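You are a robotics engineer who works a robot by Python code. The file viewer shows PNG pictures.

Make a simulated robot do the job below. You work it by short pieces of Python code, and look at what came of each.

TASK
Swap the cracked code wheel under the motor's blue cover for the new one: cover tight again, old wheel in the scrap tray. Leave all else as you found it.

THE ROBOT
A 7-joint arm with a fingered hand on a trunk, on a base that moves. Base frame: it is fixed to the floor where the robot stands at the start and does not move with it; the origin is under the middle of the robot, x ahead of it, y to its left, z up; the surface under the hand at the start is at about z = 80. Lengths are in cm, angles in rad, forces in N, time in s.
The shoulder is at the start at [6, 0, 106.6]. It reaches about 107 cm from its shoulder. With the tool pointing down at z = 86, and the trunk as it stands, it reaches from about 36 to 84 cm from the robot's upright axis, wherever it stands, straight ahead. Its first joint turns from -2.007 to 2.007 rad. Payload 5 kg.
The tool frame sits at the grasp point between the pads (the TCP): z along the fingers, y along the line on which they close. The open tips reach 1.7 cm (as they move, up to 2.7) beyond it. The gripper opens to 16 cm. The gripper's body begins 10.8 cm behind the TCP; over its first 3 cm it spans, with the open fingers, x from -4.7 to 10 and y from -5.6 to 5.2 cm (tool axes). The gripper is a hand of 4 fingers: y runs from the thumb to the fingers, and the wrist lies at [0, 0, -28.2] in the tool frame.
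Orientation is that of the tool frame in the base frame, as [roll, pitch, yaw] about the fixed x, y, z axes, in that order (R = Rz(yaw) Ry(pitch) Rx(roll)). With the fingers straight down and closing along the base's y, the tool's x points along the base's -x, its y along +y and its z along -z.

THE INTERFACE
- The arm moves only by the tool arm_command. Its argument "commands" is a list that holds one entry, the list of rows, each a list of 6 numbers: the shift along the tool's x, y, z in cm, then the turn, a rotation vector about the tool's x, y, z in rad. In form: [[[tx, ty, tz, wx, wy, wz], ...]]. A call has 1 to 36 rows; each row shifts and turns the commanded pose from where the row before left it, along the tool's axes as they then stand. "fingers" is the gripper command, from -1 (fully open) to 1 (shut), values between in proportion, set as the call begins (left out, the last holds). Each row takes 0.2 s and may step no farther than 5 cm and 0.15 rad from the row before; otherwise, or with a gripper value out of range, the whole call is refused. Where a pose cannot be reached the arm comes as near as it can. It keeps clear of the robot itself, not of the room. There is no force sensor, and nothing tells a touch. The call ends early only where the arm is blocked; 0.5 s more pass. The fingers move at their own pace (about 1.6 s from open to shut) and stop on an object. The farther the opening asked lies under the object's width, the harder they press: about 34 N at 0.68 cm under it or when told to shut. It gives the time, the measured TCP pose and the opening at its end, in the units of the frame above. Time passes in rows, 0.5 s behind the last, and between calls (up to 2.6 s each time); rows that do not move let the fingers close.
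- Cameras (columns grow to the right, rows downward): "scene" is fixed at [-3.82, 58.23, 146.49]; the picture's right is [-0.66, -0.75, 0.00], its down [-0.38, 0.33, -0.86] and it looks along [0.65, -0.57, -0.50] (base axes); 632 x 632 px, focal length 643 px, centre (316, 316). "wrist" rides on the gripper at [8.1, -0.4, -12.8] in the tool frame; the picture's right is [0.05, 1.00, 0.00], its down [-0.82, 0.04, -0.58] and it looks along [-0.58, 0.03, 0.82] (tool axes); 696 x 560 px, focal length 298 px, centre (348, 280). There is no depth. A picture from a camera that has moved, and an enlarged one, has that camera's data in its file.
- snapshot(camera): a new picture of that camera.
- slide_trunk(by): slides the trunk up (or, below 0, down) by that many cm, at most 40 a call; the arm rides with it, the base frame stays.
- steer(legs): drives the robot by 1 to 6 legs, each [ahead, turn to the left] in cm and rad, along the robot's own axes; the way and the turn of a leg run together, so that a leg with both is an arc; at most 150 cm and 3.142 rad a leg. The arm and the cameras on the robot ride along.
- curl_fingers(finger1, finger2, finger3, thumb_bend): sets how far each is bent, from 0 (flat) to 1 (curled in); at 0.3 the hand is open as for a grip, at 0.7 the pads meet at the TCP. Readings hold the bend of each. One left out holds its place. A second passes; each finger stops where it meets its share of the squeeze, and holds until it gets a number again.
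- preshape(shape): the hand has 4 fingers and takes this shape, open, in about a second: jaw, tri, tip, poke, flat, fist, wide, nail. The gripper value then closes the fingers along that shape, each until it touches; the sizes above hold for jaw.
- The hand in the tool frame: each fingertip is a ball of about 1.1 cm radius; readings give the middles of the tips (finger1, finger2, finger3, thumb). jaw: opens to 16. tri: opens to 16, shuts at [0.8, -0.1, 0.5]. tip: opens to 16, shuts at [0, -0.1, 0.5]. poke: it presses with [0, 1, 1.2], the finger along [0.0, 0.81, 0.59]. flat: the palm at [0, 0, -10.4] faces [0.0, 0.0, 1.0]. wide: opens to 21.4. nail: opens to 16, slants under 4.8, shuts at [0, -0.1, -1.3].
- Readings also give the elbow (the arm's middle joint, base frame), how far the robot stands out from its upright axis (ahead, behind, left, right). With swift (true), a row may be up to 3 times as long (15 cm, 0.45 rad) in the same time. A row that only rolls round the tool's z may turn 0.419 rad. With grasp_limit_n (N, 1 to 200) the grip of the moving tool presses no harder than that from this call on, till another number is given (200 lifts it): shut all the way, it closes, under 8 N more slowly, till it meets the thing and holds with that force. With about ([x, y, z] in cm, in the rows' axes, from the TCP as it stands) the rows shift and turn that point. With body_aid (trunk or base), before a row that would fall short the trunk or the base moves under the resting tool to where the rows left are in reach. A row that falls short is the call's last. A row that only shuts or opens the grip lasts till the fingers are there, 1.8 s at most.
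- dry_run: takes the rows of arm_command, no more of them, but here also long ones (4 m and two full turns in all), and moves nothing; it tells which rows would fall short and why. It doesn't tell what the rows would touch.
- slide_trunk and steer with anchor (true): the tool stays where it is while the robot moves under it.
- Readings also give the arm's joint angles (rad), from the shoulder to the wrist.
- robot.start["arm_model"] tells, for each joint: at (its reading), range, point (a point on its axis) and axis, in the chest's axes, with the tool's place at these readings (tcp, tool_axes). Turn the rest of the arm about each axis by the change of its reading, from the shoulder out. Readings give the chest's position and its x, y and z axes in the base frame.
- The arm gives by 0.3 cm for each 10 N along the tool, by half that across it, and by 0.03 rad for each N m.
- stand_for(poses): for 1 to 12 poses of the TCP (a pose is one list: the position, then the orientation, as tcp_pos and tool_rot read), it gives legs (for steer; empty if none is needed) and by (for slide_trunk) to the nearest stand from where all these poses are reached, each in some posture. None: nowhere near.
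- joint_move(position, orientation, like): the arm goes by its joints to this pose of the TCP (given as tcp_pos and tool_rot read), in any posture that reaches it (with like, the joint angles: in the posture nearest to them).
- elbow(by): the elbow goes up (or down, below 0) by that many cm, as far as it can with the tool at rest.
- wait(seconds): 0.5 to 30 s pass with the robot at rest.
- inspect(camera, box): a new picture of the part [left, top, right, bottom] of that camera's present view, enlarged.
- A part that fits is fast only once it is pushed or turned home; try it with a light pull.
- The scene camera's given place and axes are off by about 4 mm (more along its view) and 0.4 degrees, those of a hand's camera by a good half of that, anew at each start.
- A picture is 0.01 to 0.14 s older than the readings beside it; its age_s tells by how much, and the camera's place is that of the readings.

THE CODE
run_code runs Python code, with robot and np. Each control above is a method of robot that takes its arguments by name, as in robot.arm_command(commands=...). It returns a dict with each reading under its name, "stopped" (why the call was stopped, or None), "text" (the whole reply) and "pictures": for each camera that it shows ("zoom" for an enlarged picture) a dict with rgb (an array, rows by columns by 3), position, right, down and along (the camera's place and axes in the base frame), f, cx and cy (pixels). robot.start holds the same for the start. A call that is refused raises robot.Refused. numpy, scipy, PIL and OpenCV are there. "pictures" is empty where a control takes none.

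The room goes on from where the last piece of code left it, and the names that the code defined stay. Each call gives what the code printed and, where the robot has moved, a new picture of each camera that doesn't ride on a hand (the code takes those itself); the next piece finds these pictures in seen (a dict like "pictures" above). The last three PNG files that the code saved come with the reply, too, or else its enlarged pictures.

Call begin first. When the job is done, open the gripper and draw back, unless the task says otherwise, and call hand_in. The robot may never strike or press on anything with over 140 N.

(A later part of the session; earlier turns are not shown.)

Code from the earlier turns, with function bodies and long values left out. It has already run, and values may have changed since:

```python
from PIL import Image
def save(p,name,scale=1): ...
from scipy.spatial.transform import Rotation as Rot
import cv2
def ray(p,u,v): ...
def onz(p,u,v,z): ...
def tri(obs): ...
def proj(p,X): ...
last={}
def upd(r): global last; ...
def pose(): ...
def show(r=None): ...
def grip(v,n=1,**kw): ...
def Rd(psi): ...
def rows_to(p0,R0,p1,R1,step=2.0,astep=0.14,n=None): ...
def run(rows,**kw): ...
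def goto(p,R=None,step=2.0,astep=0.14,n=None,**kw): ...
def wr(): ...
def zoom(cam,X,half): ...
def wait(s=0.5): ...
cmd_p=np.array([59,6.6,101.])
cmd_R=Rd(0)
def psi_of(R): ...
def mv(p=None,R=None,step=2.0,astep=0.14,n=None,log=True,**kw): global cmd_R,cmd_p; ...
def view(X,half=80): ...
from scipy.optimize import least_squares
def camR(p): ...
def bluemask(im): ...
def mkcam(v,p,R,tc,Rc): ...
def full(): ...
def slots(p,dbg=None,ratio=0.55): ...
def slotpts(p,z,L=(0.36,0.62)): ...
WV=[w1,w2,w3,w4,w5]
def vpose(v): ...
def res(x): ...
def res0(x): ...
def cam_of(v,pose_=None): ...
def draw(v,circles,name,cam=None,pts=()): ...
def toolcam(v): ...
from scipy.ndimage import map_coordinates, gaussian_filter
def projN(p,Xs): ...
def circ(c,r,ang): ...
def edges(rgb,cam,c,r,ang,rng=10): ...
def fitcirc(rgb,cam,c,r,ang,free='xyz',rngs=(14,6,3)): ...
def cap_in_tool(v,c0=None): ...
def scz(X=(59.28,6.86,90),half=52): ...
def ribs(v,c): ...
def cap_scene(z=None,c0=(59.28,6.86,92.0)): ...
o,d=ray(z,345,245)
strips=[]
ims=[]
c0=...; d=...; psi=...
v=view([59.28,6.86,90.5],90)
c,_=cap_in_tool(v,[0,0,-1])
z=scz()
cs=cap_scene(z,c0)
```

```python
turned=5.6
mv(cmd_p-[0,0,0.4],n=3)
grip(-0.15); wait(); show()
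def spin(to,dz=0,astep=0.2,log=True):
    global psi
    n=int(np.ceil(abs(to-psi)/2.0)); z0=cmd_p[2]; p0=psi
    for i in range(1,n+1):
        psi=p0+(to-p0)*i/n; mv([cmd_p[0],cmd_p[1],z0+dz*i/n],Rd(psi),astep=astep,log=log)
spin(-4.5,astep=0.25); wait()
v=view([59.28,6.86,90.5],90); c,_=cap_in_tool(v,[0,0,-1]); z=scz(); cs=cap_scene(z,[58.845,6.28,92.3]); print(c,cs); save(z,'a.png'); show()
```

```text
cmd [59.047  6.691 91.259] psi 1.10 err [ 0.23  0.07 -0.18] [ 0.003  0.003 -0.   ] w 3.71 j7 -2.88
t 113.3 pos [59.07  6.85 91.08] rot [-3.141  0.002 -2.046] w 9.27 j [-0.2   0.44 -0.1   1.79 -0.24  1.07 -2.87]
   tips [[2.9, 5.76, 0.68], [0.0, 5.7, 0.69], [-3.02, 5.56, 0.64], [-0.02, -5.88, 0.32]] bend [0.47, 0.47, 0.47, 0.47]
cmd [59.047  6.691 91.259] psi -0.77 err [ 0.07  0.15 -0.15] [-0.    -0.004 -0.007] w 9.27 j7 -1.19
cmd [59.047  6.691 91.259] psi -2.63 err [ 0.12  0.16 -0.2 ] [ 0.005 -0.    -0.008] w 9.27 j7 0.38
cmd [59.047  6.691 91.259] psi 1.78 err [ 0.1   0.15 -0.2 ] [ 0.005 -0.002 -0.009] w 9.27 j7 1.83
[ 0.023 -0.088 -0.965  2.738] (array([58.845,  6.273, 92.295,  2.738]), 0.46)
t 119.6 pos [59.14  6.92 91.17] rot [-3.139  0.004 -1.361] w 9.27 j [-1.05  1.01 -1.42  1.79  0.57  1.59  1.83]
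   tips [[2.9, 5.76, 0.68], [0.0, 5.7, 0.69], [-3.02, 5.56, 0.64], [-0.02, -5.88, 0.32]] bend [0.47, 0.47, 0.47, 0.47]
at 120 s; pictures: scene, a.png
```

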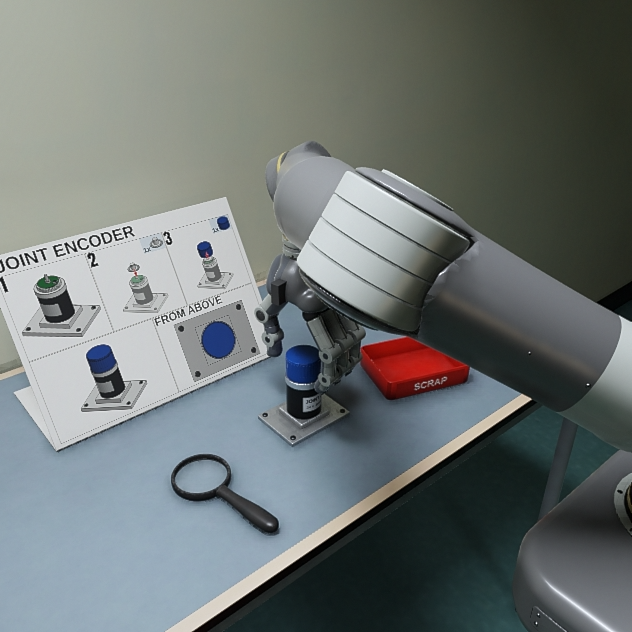

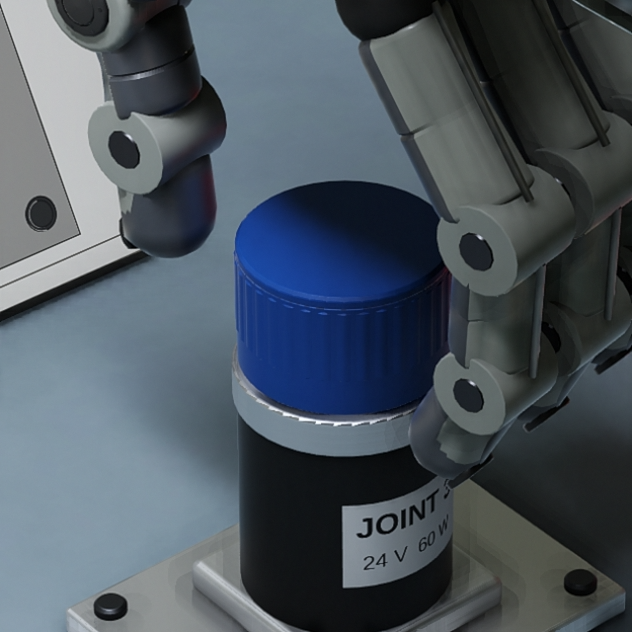

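```python
mv(cmd_p+cmd_R@np.array([0.02,-0.08,0]))
grip(1,grasp_limit_n=40); wait(); show()
c0=np.array([58.845,6.273,92.295])
for i,d in enumerate([0.5,0.5,0.5,0.5,0.5,0.5]):
    spin(psi+d,dz=d*0.025+(0.15 if i==0 else 0),astep=0.1); turned+=d; wait()
    v=view([59.28,6.86,90.5],90); c,_=cap_in_tool(v,[0,0,-1]); z=scz(); cs=cap_scene(z,c0)
    print('  turned %.2f'%turned,c,cs,pose()[0])
save(z,'a.png'); save(v,'b.png')
```

```text
cmd [59.129  6.689 91.259] psi 1.78 err [ 0.1   0.21 -0.15] [ 0.004 -0.002 -0.001] w 9.27 j7 1.83
t 122.8 pos [59.18  6.91 91.12] rot [-3.139  0.004 -1.359] w 3.85 j [-1.05  1.01 -1.42  1.78  0.57  1.59  1.83]
   tips [[3.11, 1.9, 0.68], [0.0, 3.55, 0.71], [-3.03, 1.92, 0.66], [-0.02, -3.93, 0.38]] bend [0.66, 0.57, 0.65, 0.57]
cmd [59.129  6.689 91.421] psi 2.28 err [ 0.03  0.23 -0.24] [-0.003  0.002 -0.002] w 3.75 j7 1.45
  turned 6.10 [-0.021  0.024 -1.029  2.738] (array([58.845,  6.276, 92.308,  2.738]), 0.5) [59.17  6.92 91.17]
cmd [59.129  6.689 91.434] psi 2.78 err [ 0.03  0.25 -0.26] [ 0.002  0.    -0.002] w 3.77 j7 1.05
  turned 6.60 [-0.021  0.021 -1.037  2.738] (array([58.845,  6.263, 92.32 ,  2.738]), 0.5) [59.16  6.94 91.17]
cmd [59.129  6.689 91.447] psi -3.00 err [ 0.01  0.26 -0.26] [-0.004 -0.003  0.001] w 3.75 j7 0.67
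  turned 7.10 [-0.006  0.023 -1.038  2.738] (array([58.845,  6.284, 92.338,  2.738]), 0.49) [59.14  6.95 91.19]
cmd [59.129  6.689 91.459] psi -2.50 err [-0.01  0.27 -0.25] [-0.001 -0.005 -0.011] w 3.72 j7 0.27
  turned 7.60 [-0.02   0.011 -1.019  2.738] (array([58.845,  6.312, 92.372,  2.738]), 0.74) [59.13  6.95 91.22]
cmd [59.129  6.689 91.472] psi -2.00 err [ 0.1   0.18 -0.36] [-0.001 -0.002 -0.003] w 3.71 j7 -0.13
  turned 8.10 [-0.016  0.026 -1.013  2.738] (array([58.845,  6.229, 92.357,  2.738]), 0.47) [59.23  6.87 91.11]
cmd [59.129  6.689 91.484] psi -1.50 err [ 0.09  0.16 -0.36] [ 0.004 -0.003 -0.006] w 3.7 j7 -0.56
  turned 8.60 [-0.021  0.018 -0.997  2.738] (array([58.845,  6.277, 92.375,  2.738]), 0.52) [59.23  6.85 91.12]
at 135 s; pictures: scene, a.png, b.png
```

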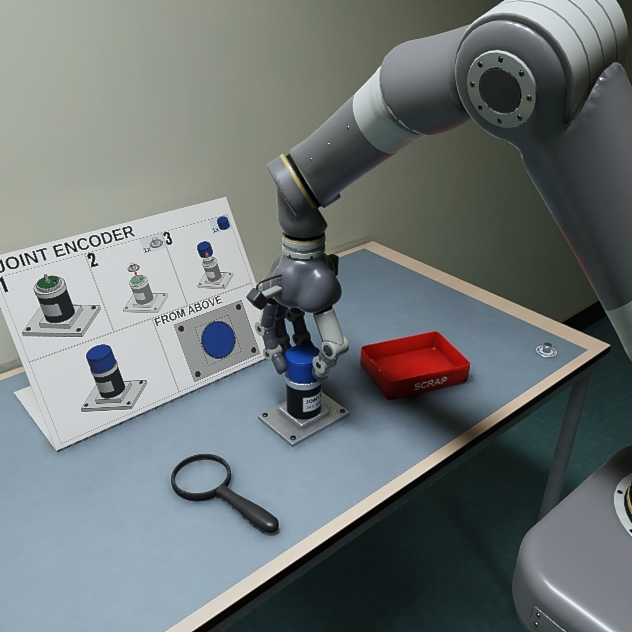

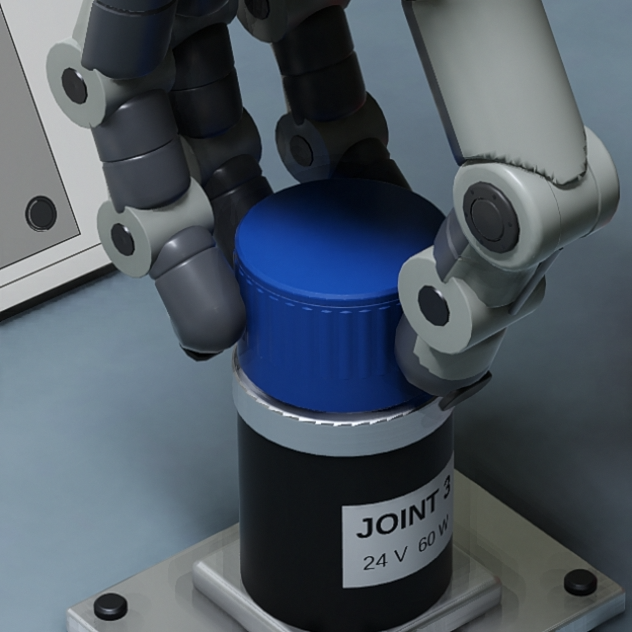

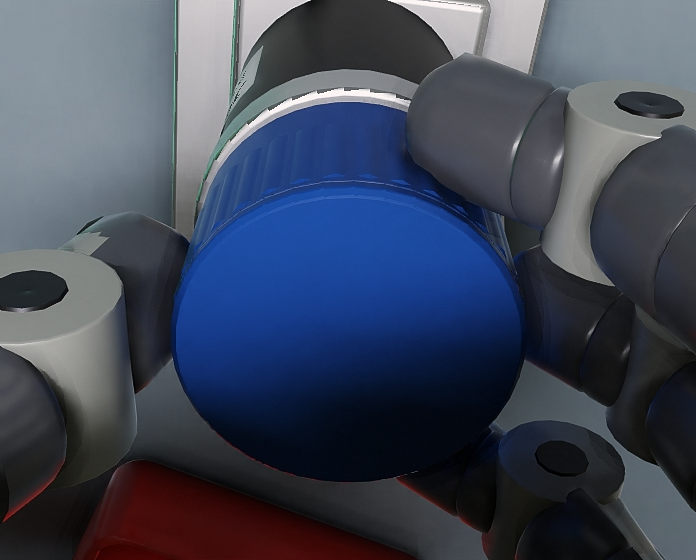

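```python
for i,d in enumerate([0.5,0.5,0.5,0.5]):
    spin(psi+d,dz=d*0.025,astep=0.1); turned+=d; wait()
    v=view([59.28,6.86,90.5],90); c,_=cap_in_tool(v,[0,0,-1]); z=scz(); cs=cap_scene(z,c0)
    print('  turned %.2f'%turned,c,cs,pose()[0])
save(z,'a.png')
mv(cmd_p+[0,0,0.25],n=3); wait()
v=view([59.28,6.86,90.5],90); c,_=cap_in_tool(v,[0,0,-1]); z=scz(); cs=cap_scene(z,c0); print(c,cs); save(z,'b.png'); show()
```

```text
cmd [59.129  6.689 91.497] psi -1.00 err [ 0.1   0.16 -0.36] [-0.001 -0.002 -0.009] w 3.74 j7 -0.98
  turned 9.10 [-0.179  0.037 -0.821  2.738] (array([58.845,  6.291, 92.394,  2.738]), 0.5) [59.23  6.85 91.14]
cmd [59.129  6.689 91.509] psi -0.50 err [ 0.1   0.14 -0.36] [-0.003 -0.003 -0.008] w 3.75 j7 -1.42
  turned 9.60 [ 0.006  0.015 -1.009  2.738] (array([58.845,  6.282, 92.396,  2.738]), 0.31) [59.22  6.83 91.15]
cmd [59.129  6.689 91.522] psi -0.00 err [ 0.18  0.14 -0.31] [-0.001 -0.002 -0.003] w 3.71 j7 -1.88
  turned 10.10 [-0.016  0.038 -0.993  2.738] (array([58.845,  6.345, 92.456,  2.738]), 0.32) [59.31  6.84 91.21]
cmd [59.129  6.689 91.534] psi 0.50 err [ 0.19  0.15 -0.3 ] [ 0.002 -0.002 -0.001] w 3.78 j7 -2.33
  turned 10.60 [-0.002  0.029 -1.009  2.738] (array([58.845,  6.281, 92.426,  2.738]), 1.04) [59.32  6.84 91.23]
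cmd [59.129  6.689 91.784] psi 0.50 err [ 0.2   0.14 -0.52] [ 0.002  0.001 -0.004] w 3.7 j7 -2.33
[-0.017  0.042 -0.956  2.738] (array([58.845,  6.327, 92.468,  2.738]), 1.42)
t 144.5 pos [59.18  6.78 91.31] rot [ 3.139  0.    -2.646] w 3.7 j [-0.3   0.44 -0.22  1.78 -0.18  1.08 -2.33]
   tips [[2.98, 1.75, 0.59], [-0.02, 3.58, 0.59], [-2.98, 1.68, 0.64], [0.03, -3.68, 0.36]] bend [0.67, 0.58, 0.67, 0.58]
at 145 s; pictures: scene, a.png, b.png
```

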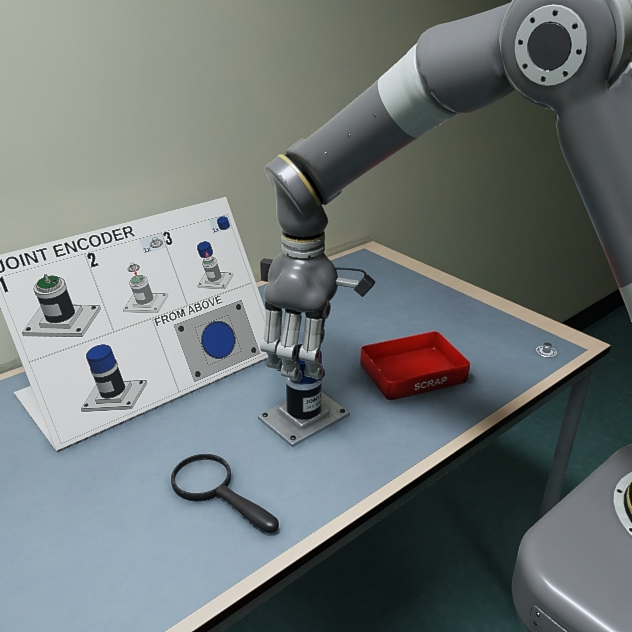

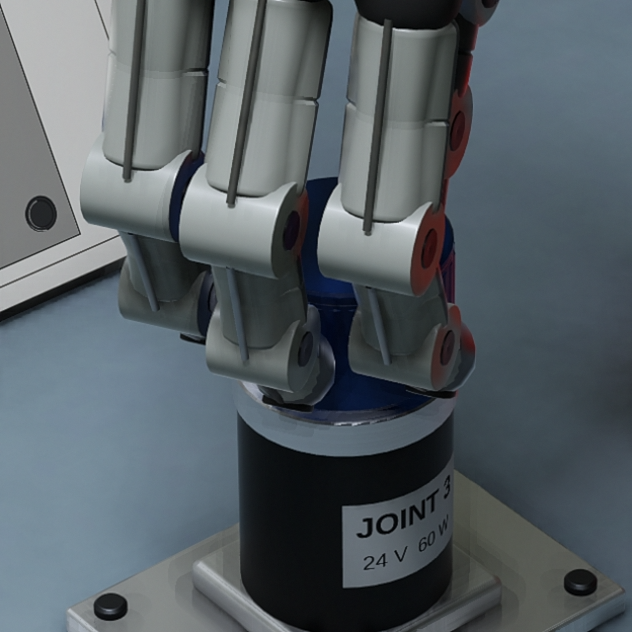

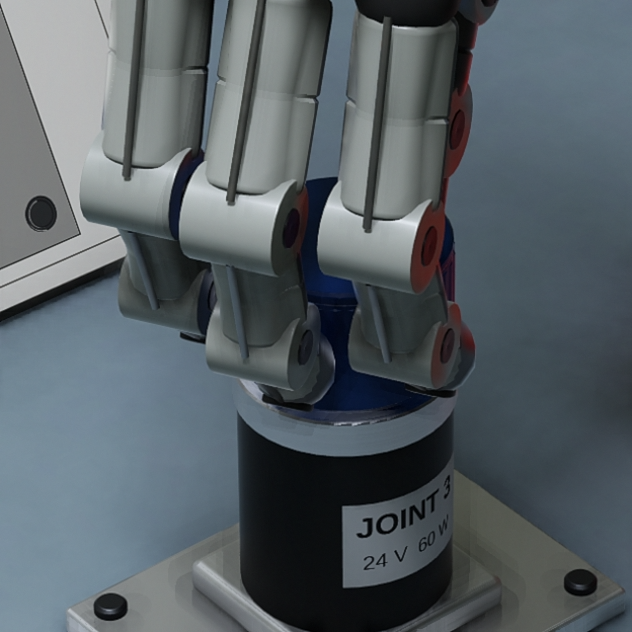

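```python
mv(cmd_p-[0,0,0.25],n=3)
spin(1.1,dz=0.015,astep=0.1); turned+=0.6; wait(); print(pose()[0])
mv(cmd_p-[0,0,0.15],n=2)
grip(-0.15); wait()
spin(-4.5,astep=0.25,log=False); wait()
v=view([59.28,6.86,90.5],90); c,_=cap_in_tool(v,[0,0,-1]); z=scz(); cs=cap_scene(z,c0); print(c,cs); save(z,'a.png'); show()
grip(1,grasp_limit_n=40); wait(); show()
for i,d in enumerate([0.5,0.5,0.5,0.5]):
    spin(psi+d,dz=d*0.025+(0.2 if i==0 else 0),astep=0.1); turned+=d; wait()
    v=view([59.28,6.86,90.5],90); c,_=cap_in_tool(v,[0,0,-1]); z=scz(); cs=cap_scene(z,c0)
    print('  turned %.2f'%turned,c,cs,pose()[0])
save(z,'b.png')
```

```text
cmd [59.129  6.689 91.534] psi 0.50 err [ 0.06  0.08 -0.25] [ 0.003  0.    -0.004] w 3.7 j7 -2.33
cmd [59.129  6.689 91.549] psi 1.10 err [ 0.07  0.11 -0.24] [-0.    -0.003 -0.002] w 3.64 j7 -2.88
[59.21  6.79 91.32]
cmd [59.129  6.689 91.399] psi 1.10 err [ 0.07  0.11 -0.1 ] [-0.    -0.001 -0.005] w 3.64 j7 -2.88
[ 0.001 -0.036 -1.057  2.738] (array([58.845,  6.273, 92.427,  2.738]), 0.54)
t 157.2 pos [59.29  6.78 91.23] rot [-3.139  0.002 -1.361] w 9.32 j [-1.05  1.01 -1.42  1.78  0.57  1.59  1.83]
   tips [[3.07, 5.63, 0.62], [-0.03, 5.68, 0.61], [-2.9, 5.69, 0.6], [0.01, -5.96, 0.41]] bend [0.47, 0.47, 0.47, 0.47]
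t 160.0 pos [59.28  6.77 91.24] rot [-3.139  0.002 -1.361] w 4.03 j [-1.05  1.01 -1.42  1.78  0.57  1.59  1.83]
   tips [[2.96, 2.02, 0.73], [0.01, 3.7, 0.68], [-3.04, 2.11, 0.73], [-0.03, -4.05, 0.5]] bend [0.65, 0.57, 0.65, 0.57]
cmd [59.129  6.689 91.612] psi 2.28 err [ 0.2   0.1  -0.41] [ 0.004 -0.    -0.004] w 3.83 j7 1.44
  turned 11.70 [ 0.004  0.024 -1.112  2.738] (array([58.845,  6.272, 92.438,  2.738]), 0.5) [59.36  6.84 91.1 ]
cmd [59.129  6.689 91.624] psi 2.78 err [ 0.21  0.16 -0.51] [ 0.001  0.003 -0.01 ] w 3.81 j7 1.06
  turned 12.20 [-0.001  0.019 -1.11   2.738] (array([58.845,  6.254, 92.451,  2.738]), 0.47) [59.34  6.85 91.11]
cmd [59.129  6.689 91.637] psi -3.00 err [ 0.2   0.16 -0.51] [ 0.003 -0.005 -0.002] w 3.76 j7 0.67
  turned 12.70 [-0.005  0.018 -1.102  2.738] (array([58.845,  6.279, 92.467,  2.738]), 0.5) [59.33  6.85 91.13]
cmd [59.129  6.689 91.649] psi -2.50 err [ 0.12  0.11 -0.6 ] [-0.002 -0.004 -0.001] w 3.76 j7 0.28
  turned 13.20 [-0.     0.014 -1.091  2.738] (array([58.845,  6.302, 92.495,  2.738]), 0.71) [59.26  6.8  91.05]
at 168 s; pictures: scene, a.png, b.png
```

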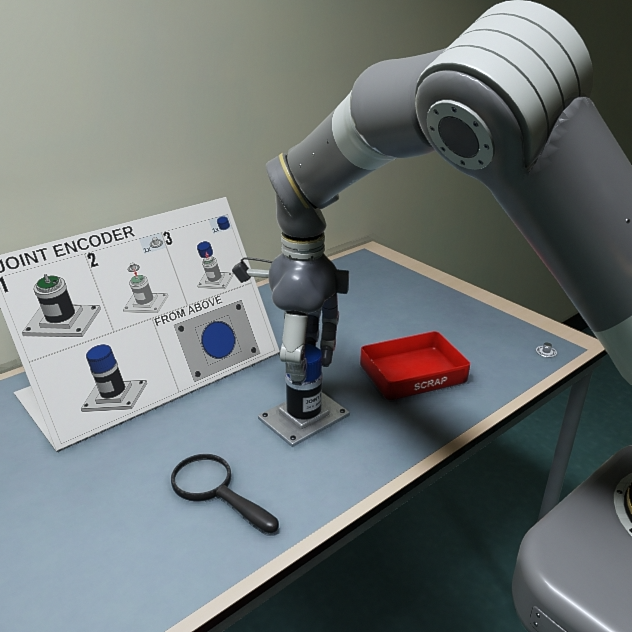

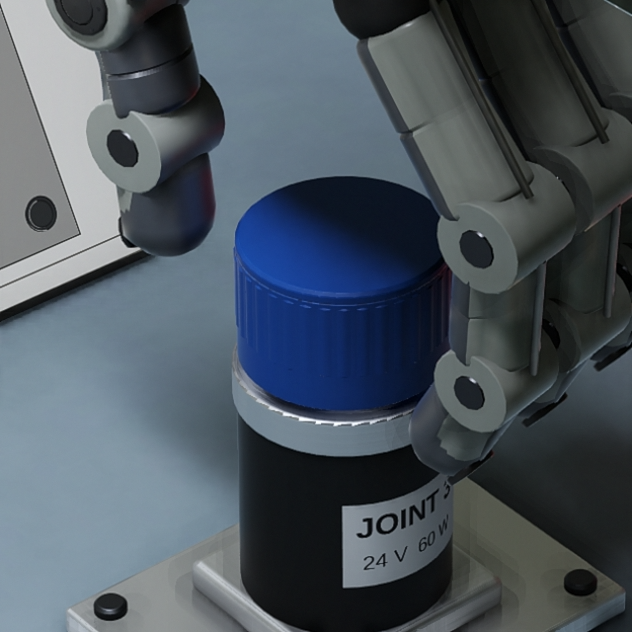

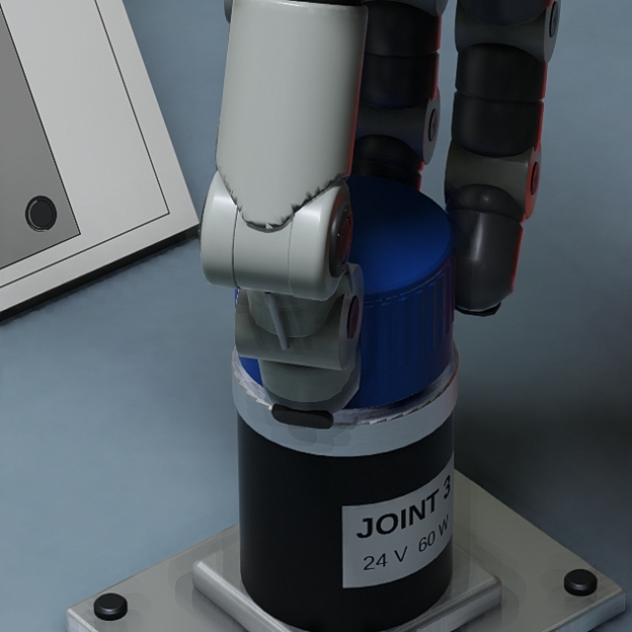

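```python
for i,d in enumerate([0.5]*7):
    spin(psi+d,dz=d*0.025,astep=0.1,log=False); turned+=d; wait()
    v=view([59.28,6.86,90.5],90); c,_=cap_in_tool(v,[0,0,-1]); z=scz(); cs=cap_scene(z,c0)
    print('  turned %.2f psi %.2f'%(turned,psi),c,cs,pose()[0]-cmd_p)
    if cs[0][2]>92.16+turned*0.024+0.09 and cs[1]<0.7: print('jump'); break
save(z,'b.png')
```

```text
turned 13.70 psi -2.00 [ 0.025  0.001 -1.116  2.738] (array([58.845,  6.21 , 92.492,  2.738]), 0.48) [ 0.131  0.091 -0.612]
  turned 14.20 psi -1.50 [ 0.009  0.014 -1.1    2.738] (array([58.845,  6.279, 92.506,  2.738]), 0.58) [ 0.121  0.091 -0.614]
  turned 14.70 psi -1.00 [ 0.002  0.014 -1.09   2.738] (array([58.845,  6.304, 92.535,  2.738]), 0.28) [ 0.131  0.081 -0.607]
  turned 15.20 psi -0.50 [ 0.017  0.009 -1.111  2.738] (array([58.845,  6.292, 92.535,  2.738]), 0.27) [ 0.141  0.071 -0.619]
  turned 15.70 psi 0.00 [ 0.009  0.013 -1.101  2.738] (array([58.845,  6.34 , 92.583,  2.738]), 0.42) [ 0.151  0.071 -0.622]
  turned 16.20 psi 0.50 [ 0.003  0.002 -1.09   2.738] (array([58.845,  6.276, 92.566,  2.738]), 0.99) [ 0.051  0.161 -0.494]
  turned 16.70 psi 1.00 [ 0.01   0.001 -1.101  2.738] (array([58.845,  6.175, 92.069,  2.738]), 1.46) [ 0.051  0.171 -0.507]
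at 180 s; pictures: scene, b.png
```

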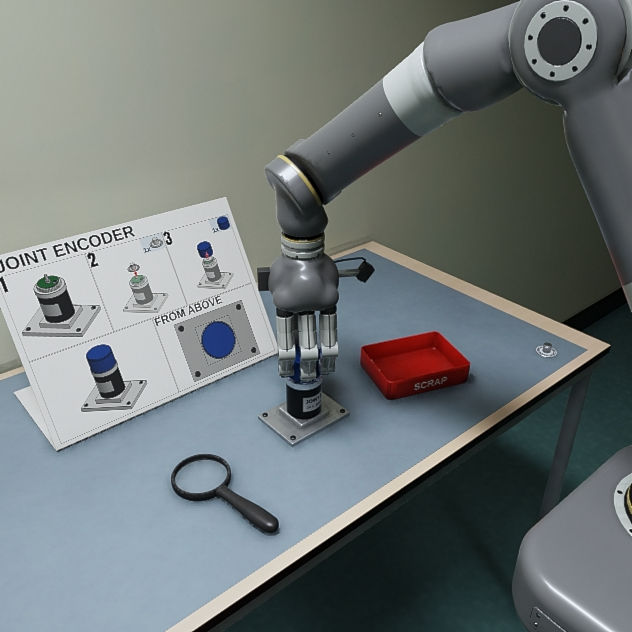

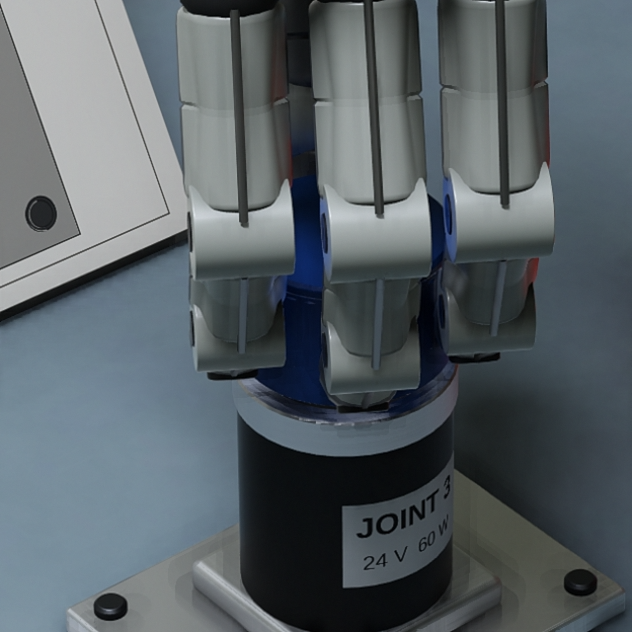

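```python
mv(cmd_p-[0,0,0.2],n=2)
grip(-0.15); wait()
spin(-4.5,astep=0.25,log=False); wait()
v=view([59.28,6.86,90.5],90); c,_=cap_in_tool(v,[0,0,-1]); z=scz(); cs=cap_scene(z,c0); print(c,cs); save(z,'a.png'); show()
c0=cs[0][:3]
grip(1,grasp_limit_n=40); wait(); show()
for i,d in enumerate([0.5]*8):
    spin(psi+d,dz=d*0.025+(0.25 if i==0 else 0),astep=0.1,log=False); turned+=d; wait()
    v=view([59.28,6.86,90.5],90); c,_=cap_in_tool(v,[0,0,-1]); z=scz(); cs=cap_scene(z,c0)
    print('  turned %.2f psi %.2f'%(turned,psi),c,cs,pose()[0]-cmd_p)
    if cs[0][2]>92.16+turned*0.024+0.09 and cs[1]<0.8: print('jump'); break
save(z,'b.png')
```

```text
cmd [59.129  6.689 91.537] psi 1.00 err [ 0.05  0.17 -0.34] [-0.    -0.008 -0.008] w 3.85 j7 -2.77
[ 0.011 -0.006 -1.208  2.738] (array([58.845,  6.263, 92.555,  2.738]), 0.42)
t 189.9 pos [59.34  6.78 91.06] rot [-3.139 -0.002 -1.364] w 9.27 j [-1.05  1.01 -1.42  1.78  0.57  1.58  1.84]
   tips [[3.0, 5.58, 0.58], [-0.03, 5.74, 0.59], [-2.99, 5.62, 0.58], [0.01, -5.91, 0.43]] bend [0.47, 0.47, 0.47, 0.47]
t 192.7 pos [59.3   6.77 91.07] rot [-3.139 -0.002 -1.364] w 4.01 j [-1.05  1.01 -1.42  1.78  0.57  1.58  1.84]
   tips [[2.99, 1.97, 0.62], [-0.05, 3.7, 0.77], [-2.99, 2.03, 0.67], [0.01, -3.87, 0.46]] bend [0.65, 0.57, 0.65, 0.57]
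  turned 17.20 psi -4.00 [ 0.179  0.005 -1.18   2.738] (array([58.845,  6.267, 92.564,  2.738]), 0.48) [ 0.071  0.291 -0.649]
  turned 17.70 psi -3.50 [ 0.188  0.01  -1.183  2.738] (array([58.845,  6.258, 92.575,  2.738]), 0.38) [-0.049  0.231 -0.592]
  turned 18.20 psi -3.00 [ 0.188 -0.003 -1.19   2.738] (array([58.845,  6.285, 92.593,  2.738]), 0.51) [-0.229  0.311 -0.634]
  turned 18.70 psi -2.50 [ 0.175 -0.008 -1.181  2.738] (array([58.845,  6.303, 92.624,  2.738]), 0.84) [ 0.061  0.101 -0.637]
  turned 19.20 psi -2.00 [ 0.204 -0.033 -1.196  2.738] (array([58.845,  6.844, 92.793,  2.738]), 2.0) [ 0.141  0.081 -0.479]
  turned 19.70 psi -1.50 [ 0.168 -0.008 -1.153  2.738] (array([58.845,  6.294, 92.798,  2.738]), 0.46) [ 0.201  0.041 -0.452]
jump
at 204 s; pictures: scene, a.png, b.png
```

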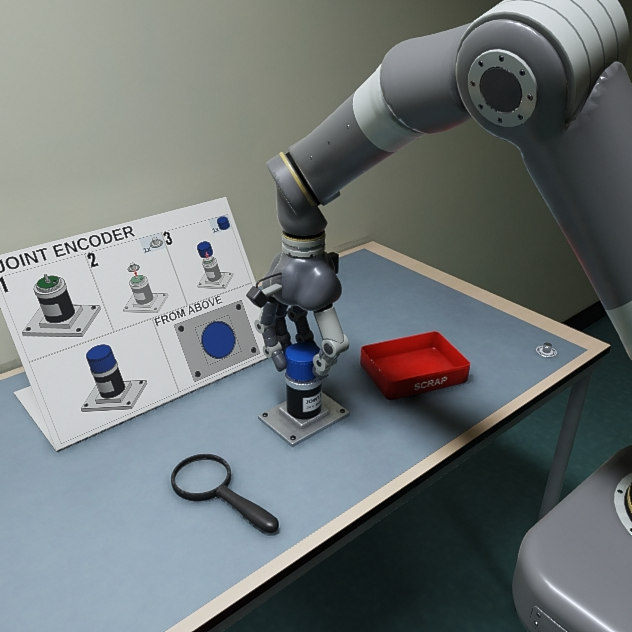

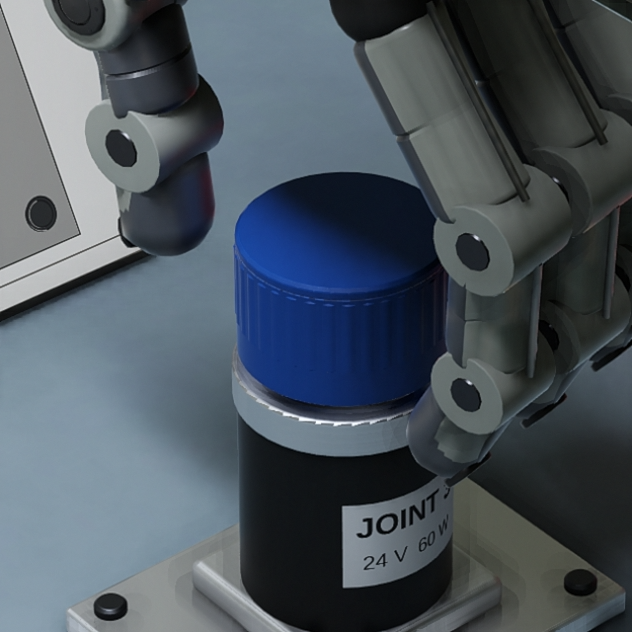

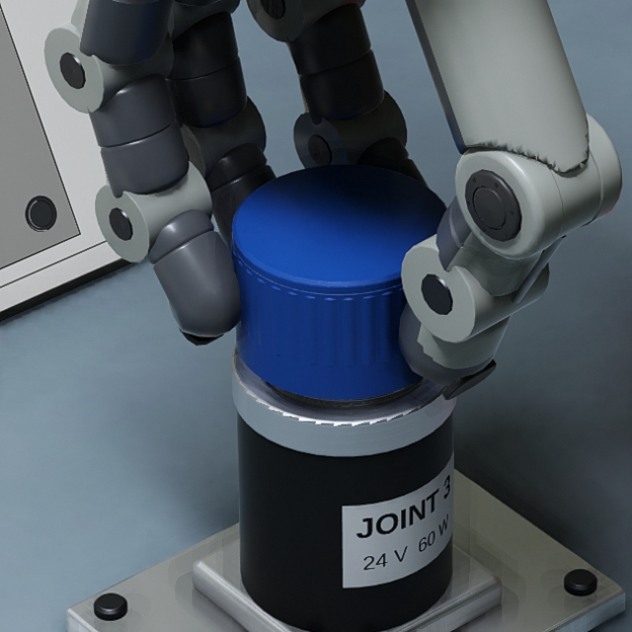

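```python
for dz in [0.6,1.0,1.5,3]:
    mv(cmd_p+[0,0,dz],step=0.4)
    if dz==1.0: save(scz(),'a.png')
wait(); v=view(cmd_p,90); print(cap_in_tool(v,[0.17,0,-1.15])); save(scz(),'b.png'); save(wr(),'c.png'); show()
```

```text
cmd [59.129  6.689 92.462] psi -1.50 err [ 0.26  0.28 -0.41] [ 0.    -0.005 -0.008] w 3.59 j7 -0.55
cmd [59.129  6.689 93.462] psi -1.50 err [ 0.13  0.25 -0.33] [ 0.    -0.005 -0.01 ] w 3.67 j7 -0.55
cmd [59.129  6.689 94.962] psi -1.50 err [ 0.04  0.17 -0.43] [ 0.    -0.005 -0.01 ] w 3.67 j7 -0.55
cmd [59.129  6.689 97.962] psi -1.50 err [ 0.05  0.06 -0.5 ] [ 0.    -0.005 -0.01 ] w 3.67 j7 -0.55
(array([ 0.194, -0.009, -1.18 ,  2.738]), 0.28)
t 209.2 pos [59.2   6.76 97.46] rot [3.137 0.    1.632] w 3.67 j [-0.68  0.44 -0.71  1.72 -0.04  1.29 -0.55]
   tips [[3.04, 1.92, 0.48], [-0.02, 3.48, 0.6], [-3.07, 1.15, 0.69], [-0.06, -3.66, 0.5]] bend [0.66, 0.58, 0.69, 0.58]
at 209 s; pictures: scene, a.png, b.png, c.png
```

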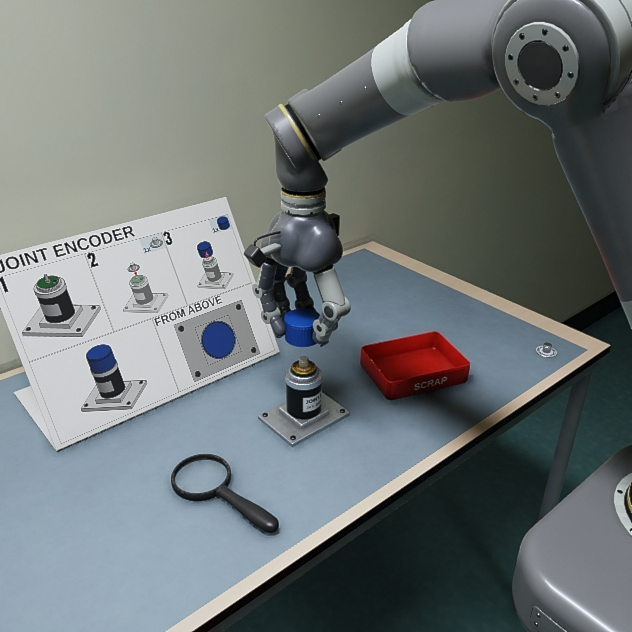

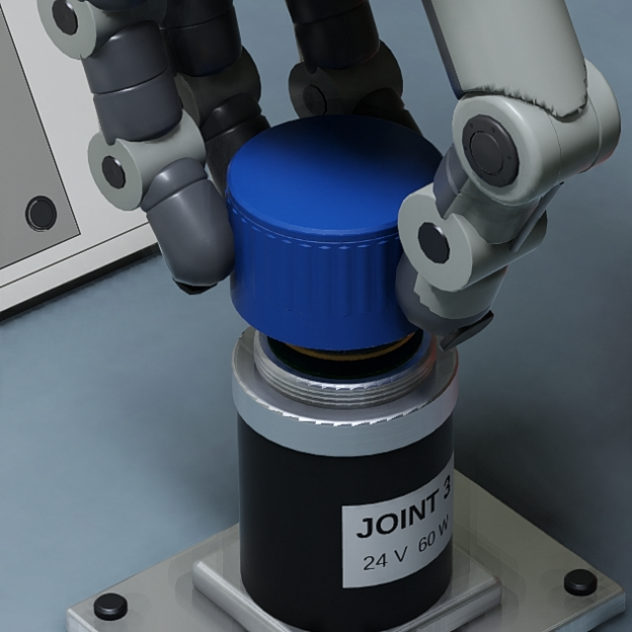

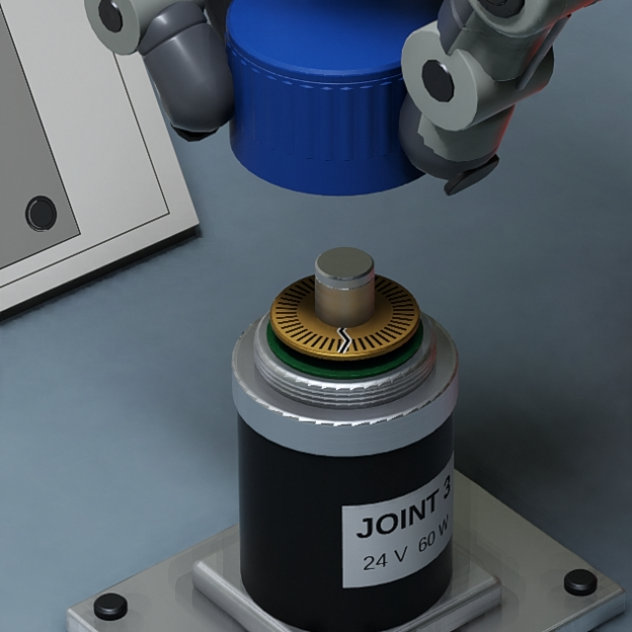

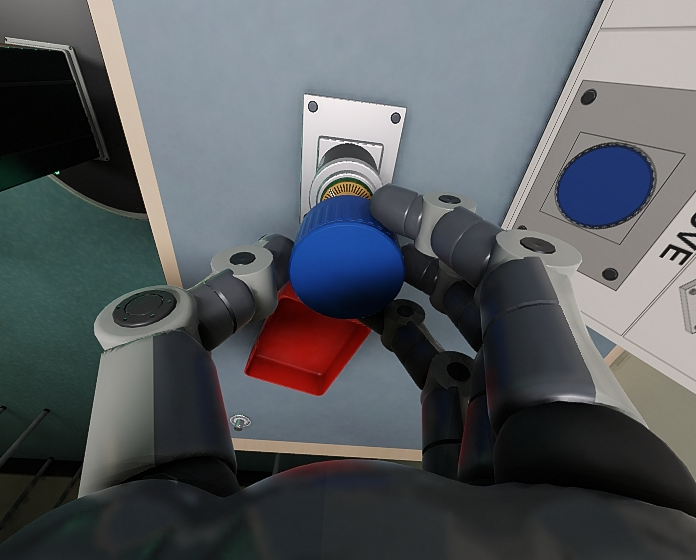

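```python
SC_OLD=zoom('scene',[59.28,6.86,90],30); save(SC_OLD,'a.png')
cmd_p=cmd_p+np.array([0.08,0.12,-0.45]); OFF=np.zeros(3)
mv([46.5,8,97.5],step=1.5)
spin(0,astep=0.12)
mv([46.5,8,85],step=1.5); mv([46.5,8,82.8],step=0.6); wait(); show()
v=view(cmd_p,90); print(cap_in_tool(v,[0.17,0,-1.15])); save(zoom('scene',[46.5,8,82],52),'b.png'); save(wr(),'c.png')
```

```text
cmd [46.5  8.  97.5] psi -1.50 err [0.03 0.05 0.14] [ 0.005 -0.004  0.   ] w 3.61 j7 -0.27
cmd [46.5  8.  97.5] psi -0.00 err [ 0.08  0.14 -0.04] [ 0.002  0.001 -0.002] w 3.61 j7 -1.74
cmd [46.5  8.  85. ] psi -0.00 err [-0.01  0.13 -0.13] [ 0.001  0.003 -0.005] w 3.56 j7 -1.84
cmd [46.5  8.  82.8] psi -0.00 err [-0.02  0.11  0.  ] [ 0.003  0.001 -0.005] w 3.49 j7 -1.88
t 218.3 pos [46.64  8.06 82.72] rot [ 3.139 -0.001  3.137] w 3.49 j [-0.7   0.39 -0.56  2.22  0.18  0.71 -1.88]
   tips [[2.95, 1.85, 0.62], [0.0, 3.49, 0.5], [-3.07, 1.15, 0.69], [0.01, -3.75, 0.44]] bend [0.66, 0.58, 0.69, 0.58]
(array([ 0.181, -0.007, -1.138,  2.738]), 0.26)
at 218 s; pictures: scene, a.png, b.png, c.png
```

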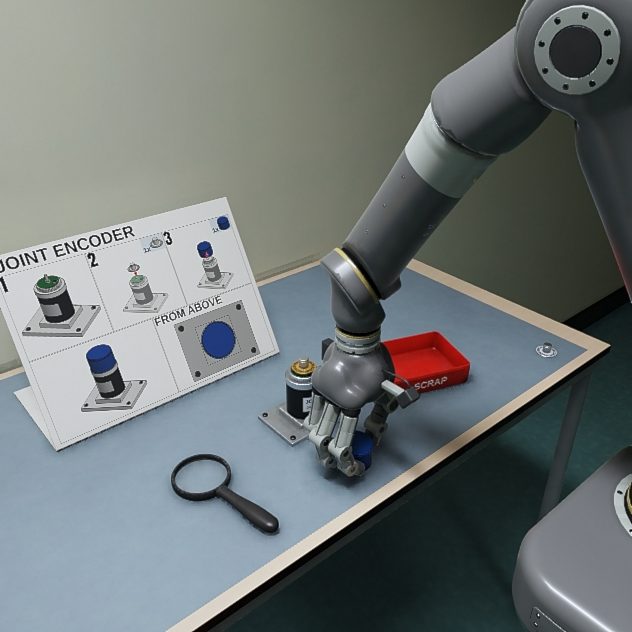

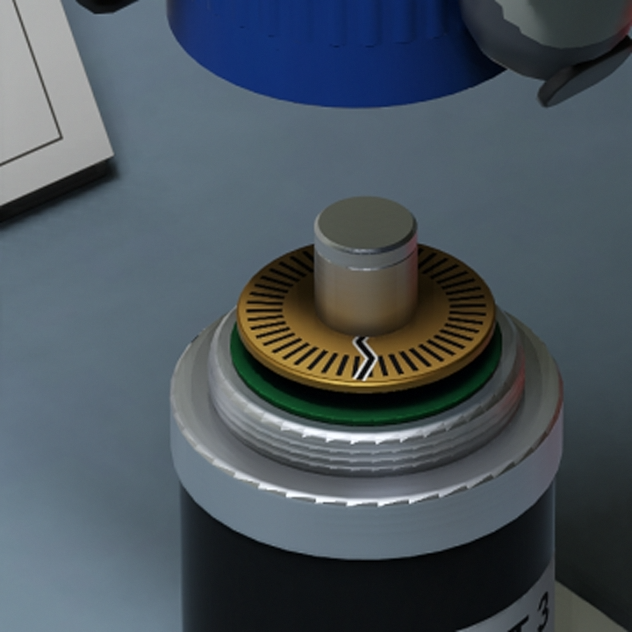

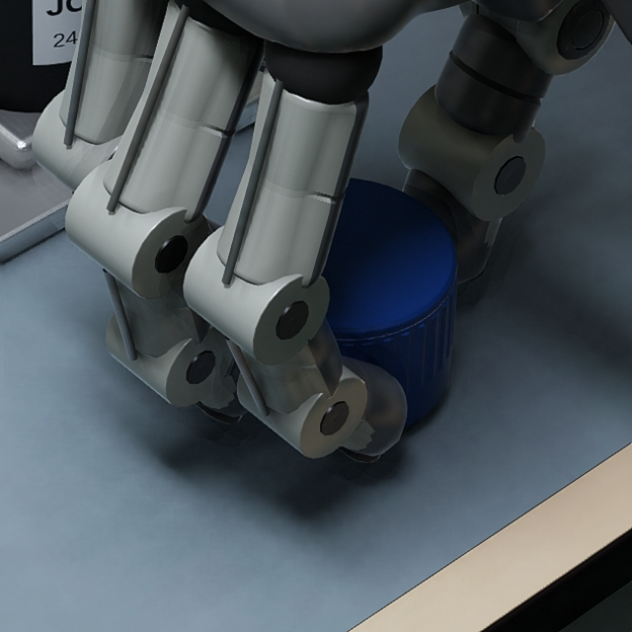

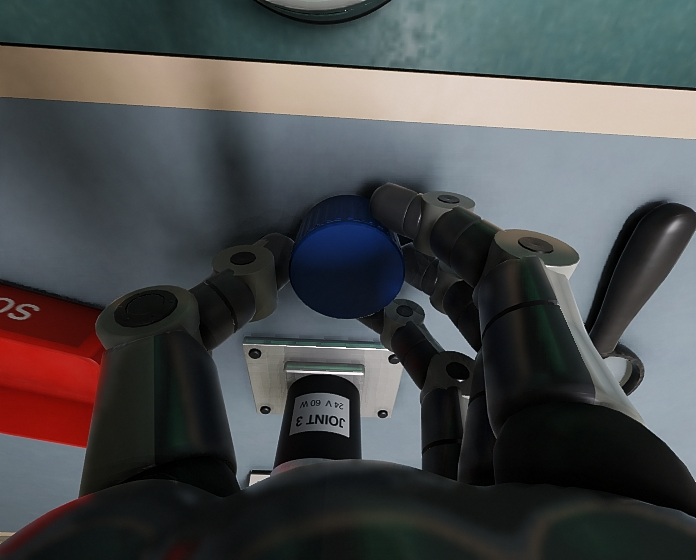

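```python
def shift(a,b,box,srch=40):
    ga=cv2.cvtColor(a['rgb'],cv2.COLOR_RGB2GRAY).astype(np.float32); gb=cv2.cvtColor(b['rgb'],cv2.COLOR_RGB2GRAY).astype(np.float32)
    l,t,r,bo=box; T=ga[t:bo,l:r]; L=max(0,l-srch);Tt=max(0,t-srch)
    m=cv2.matchTemplate(gb[Tt:bo+srch,L:r+srch],T,cv2.TM_CCOEFF_NORMED); _,mx,_,(x,y)=cv2.minMaxLoc(m)
    def sub(a,b,c): return 0.5*(a-c)/(a-2*b+c)
    dx=sub(*m[y,x-1:x+2]) if 0<x<m.shape[1]-1 else 0; dy=sub(*m[y-1:y+2,x]) if 0<y<m.shape[0]-1 else 0
    return np.round([x+dx+L-l,y+dy+Tt-t,mx],2)
z0=zoom('scene',[46.5,8,82],52)
prev=0
for zz in [82.6,82.4,82.25,82.1,81.95,81.8]:
    mv([46.5,8,zz],n=1,log=False); wait(); z=zoom('scene',[46.5,8,82],52)
    s=shift(z0,z,(230,270,450,440)); print(zz,s,pose()[0])
    if zz<82.5 and s[1]-prev<2.0: break
    prev=s[1]
save(z,'a.png')
```

```text
82.6 [-0.46  6.76  0.99] [46.71  8.19 82.69]
82.4 [-0.93 14.34  0.99] [46.63  8.11 82.41]
82.25 [-1.52 18.03  0.99] [46.63  8.1  82.14]
82.1 [-0.98 19.2   0.99] [46.63  8.08 82.09]
at 222 s; pictures: scene, a.png
```

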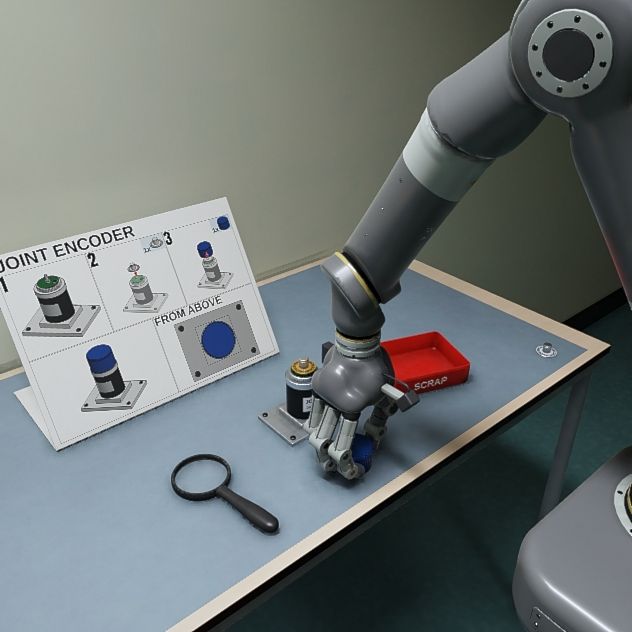

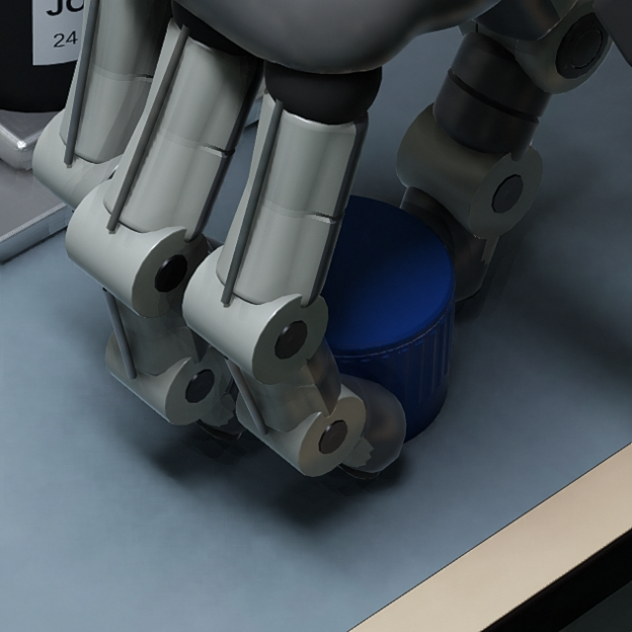

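```python
mv([46.5,8,82.2],n=1)
grip(-0.05); wait(); 
mv([46.5,8,88],step=1); wait()
vc=view([46.5,8,82],80); c,q=fitcirc(vc['rgb'],cam_of(vc),[46.4,8.1,83.35],2.738,np.linspace(-1.7,1.7,80)); print('cover on table',c,q); COVER=c[:3]
mv([46.5,8,98]); upd(robot.preshape(shape='tip')); grip(0.3)
mv([59.25,6.8,98]); wait(); show()
vo1=view([59.28,6.86,90],45); save(vo1,'a.png'); save(wr(),'b.png')
```

```text
cmd [46.5  8.  82.2] psi -0.00 err [ 0.08  0.15 -0.09] [ 0.001  0.001 -0.006] w 3.57 j7 -1.88
cmd [46.5  8.  88. ] psi -0.00 err [ 0.13  0.07 -0.1 ] [ 0.004 -0.    -0.006] w 8.47 j7 -1.81
cover on table [46.249  8.085 83.362  2.738] 0.27
cmd [46.5  8.  98. ] psi -0.00 err [-0.05  0.12  0.02] [ 0.004 -0.    -0.004] w 8.46 j7 -1.74
cmd [59.25  6.8  98.  ] psi -0.00 err [-0.06  0.06  0.04] [ 0.003  0.002 -0.008] w 5.61 j7 -2.02
t 234.4 pos [59.21  6.86 98.02] rot [3.14  0.    3.134] w 5.61 j [-0.62  0.42 -0.63  1.71 -0.08  1.29 -2.02]
   tips [[2.94, 12.22, -1.3], [0.03, 3.78, 0.58], [-2.98, 12.49, -1.51], [0.04, -4.07, 0.41]] bend [0.02, 0.56, 0.02, 0.56]
at 234 s; pictures: scene, a.png, b.png
```

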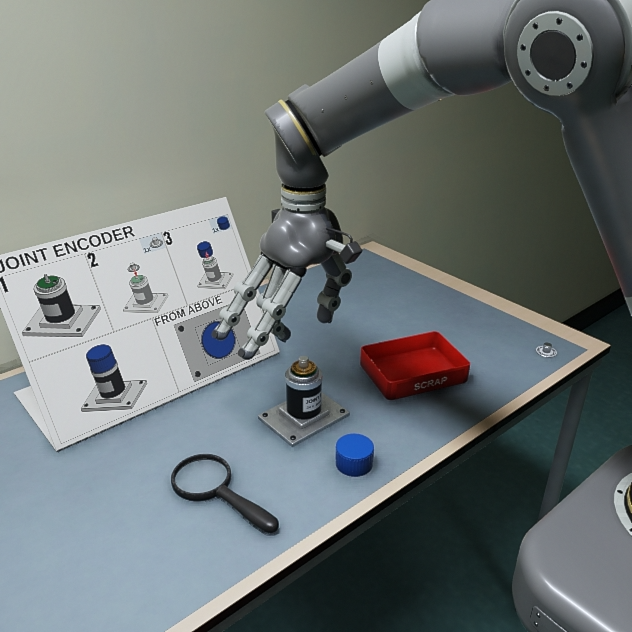

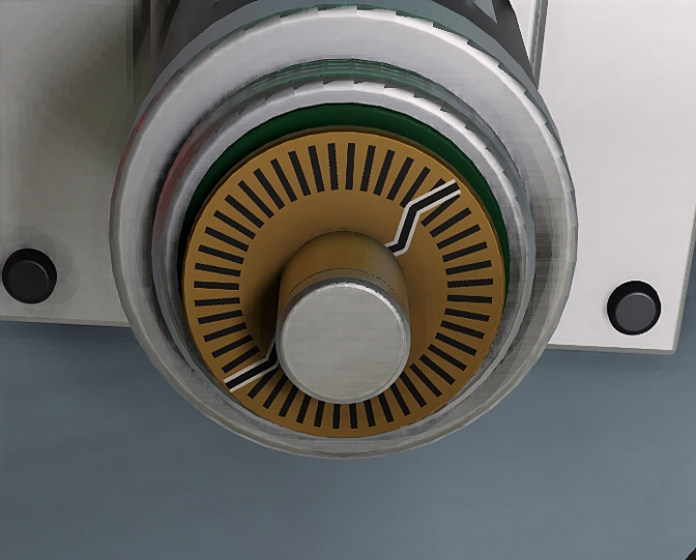

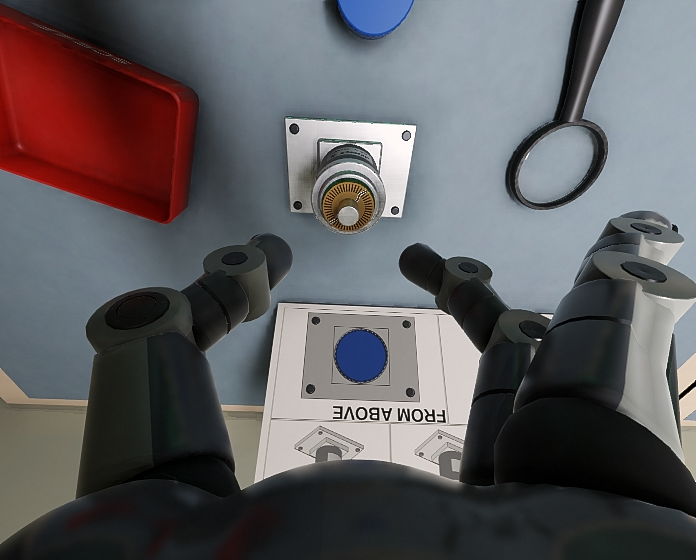

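```python
RS=1.488
def slots2(p,ratio=0.62,ks=21):
    g=p['rgb'].astype(np.float32)[...,:2].mean(-1); g=cv2.GaussianBlur(g,(0,0),0.7)
    cl=cv2.morphologyEx(g,cv2.MORPH_CLOSE,cv2.getStructuringElement(cv2.MORPH_ELLIPSE,(ks,ks)))
    m=((g<ratio*cl)&(cl>30)).astype(np.uint8)
    n,lab,st,ce=cv2.connectedComponentsWithStats(m); out=[]
    for i in range(1,n):
        if st[i,4]<40 or st[i,4]>3000: continue
        ys,xs=np.nonzero(lab==i); P=np.c_[xs,ys]+0.5
        c=P.mean(0); w,vv=np.linalg.eigh(np.cov(P.T))
        out.append((c[0],c[1],np.sqrt(12*w[1]),np.sqrt(12*max(w[0],0)),vv[0,1],vv[1,1]))
    return np.array(out)
def wheel_fit(v,cam,c0,tilt=True,dbg=None,ratio=0.62):
    S=slots2(v,ratio); K=[]
    for u,w,l,wd,a,b in S:
        e1=onz(cam,u+a*l/2,w+b*l/2,c0[2]);e2=onz(cam,u-a*l/2,w-b*l/2,c0[2]); m=(e1+e2)/2; L=np.linalg.norm(e1-e2)
        if wd/l<0.4 and 0.42<L<0.62 and np.hypot(*(m[:2]-c0[:2]))<2.6: K.append((u,w,L,m[0],m[1]))
    K=np.array(K); med=np.median(K[:,2]); K=K[abs(K[:,2]-med)<0.035]
    s=least_squares(lambda x:np.hypot(K[:,3]-x[0],K[:,4]-x[1])-x[2],[c0[0],c0[1],RS],loss='cauchy',f_scale=0.03)
    K=K[abs(s.fun)<0.06]
    a=np.arctan2(K[:,4]-s.x[1],K[:,3]-s.x[0]); ph=np.angle(np.mean(np.exp(48j*a)))/48
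    k=np.round((a-ph)/(2*np.pi/48)); ang=k*2*np.pi/48
    def pts(x): 
        t=[x[4],x[5],0] if tilt else [0,0,0]
        return Rot.from_rotvec(t).apply(circ([0,0,0],RS,ang+x[3]))+x[:3]
    def f(x): return np.r_[(projN(cam,pts(x))-K[:,:2]).ravel(),x[4:6]*0.01]
    s=least_squares(f,[s.x[0],s.x[1],c0[2],ph,0,0],loss='cauchy',f_scale=0.5)
    if dbg:
        im=v['rgb'].copy()
        for u,w in projN(cam,pts(s.x)): cv2.circle(im,(int(u),int(w)),2,(255,0,0),-1)
        Image.fromarray(im).save(dbg)
    return s.x,len(K),round(float(np.sqrt(np.mean(s.fun**2))),2)
print('new',[wheel_fit(w,cam_of(w),np.array([44.66,-40.24,80.15])) for w in WV[1:]])
for t in (True,False):
    print('old world',wheel_fit(vo1,cam_of(vo1),np.array([59.28,6.86,90.0]),t,'a.png'))
    print('old tool',wheel_fit(vo1,toolcam(vo1),np.array([0,0,8.0]),t))
```

```text
new [(array([ 44.661, -40.261,  80.168,  -0.028,   0.001,   0.002]), 39, 0.17), (array([ 44.652, -40.222,  80.11 ,  -0.028,   0.001,   0.001]), 39, 0.16), (array([ 44.673, -40.25 ,  80.119,  -0.028,   0.   ,  -0.001]), 41, 0.19), (array([ 44.653, -40.257,  80.221,  -0.03 ,   0.   ,   0.002]), 38, 0.14)]
old world (array([59.289,  6.859, 89.989, -0.006,  0.   ,  0.001]), 36, 0.31)
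old tool (array([-0.072,  0.023,  8.013, -0.   ,  0.002,  0.001]), 36, 0.31)
old world (array([59.29 ,  6.859, 89.985, -0.006,  0.   ,  0.   ]), 36, 0.31)
old tool (array([-0.074,  0.024,  8.019, -0.001,  0.   ,  0.   ]), 36, 0.31)
at 234 s; pictures: a.png
```

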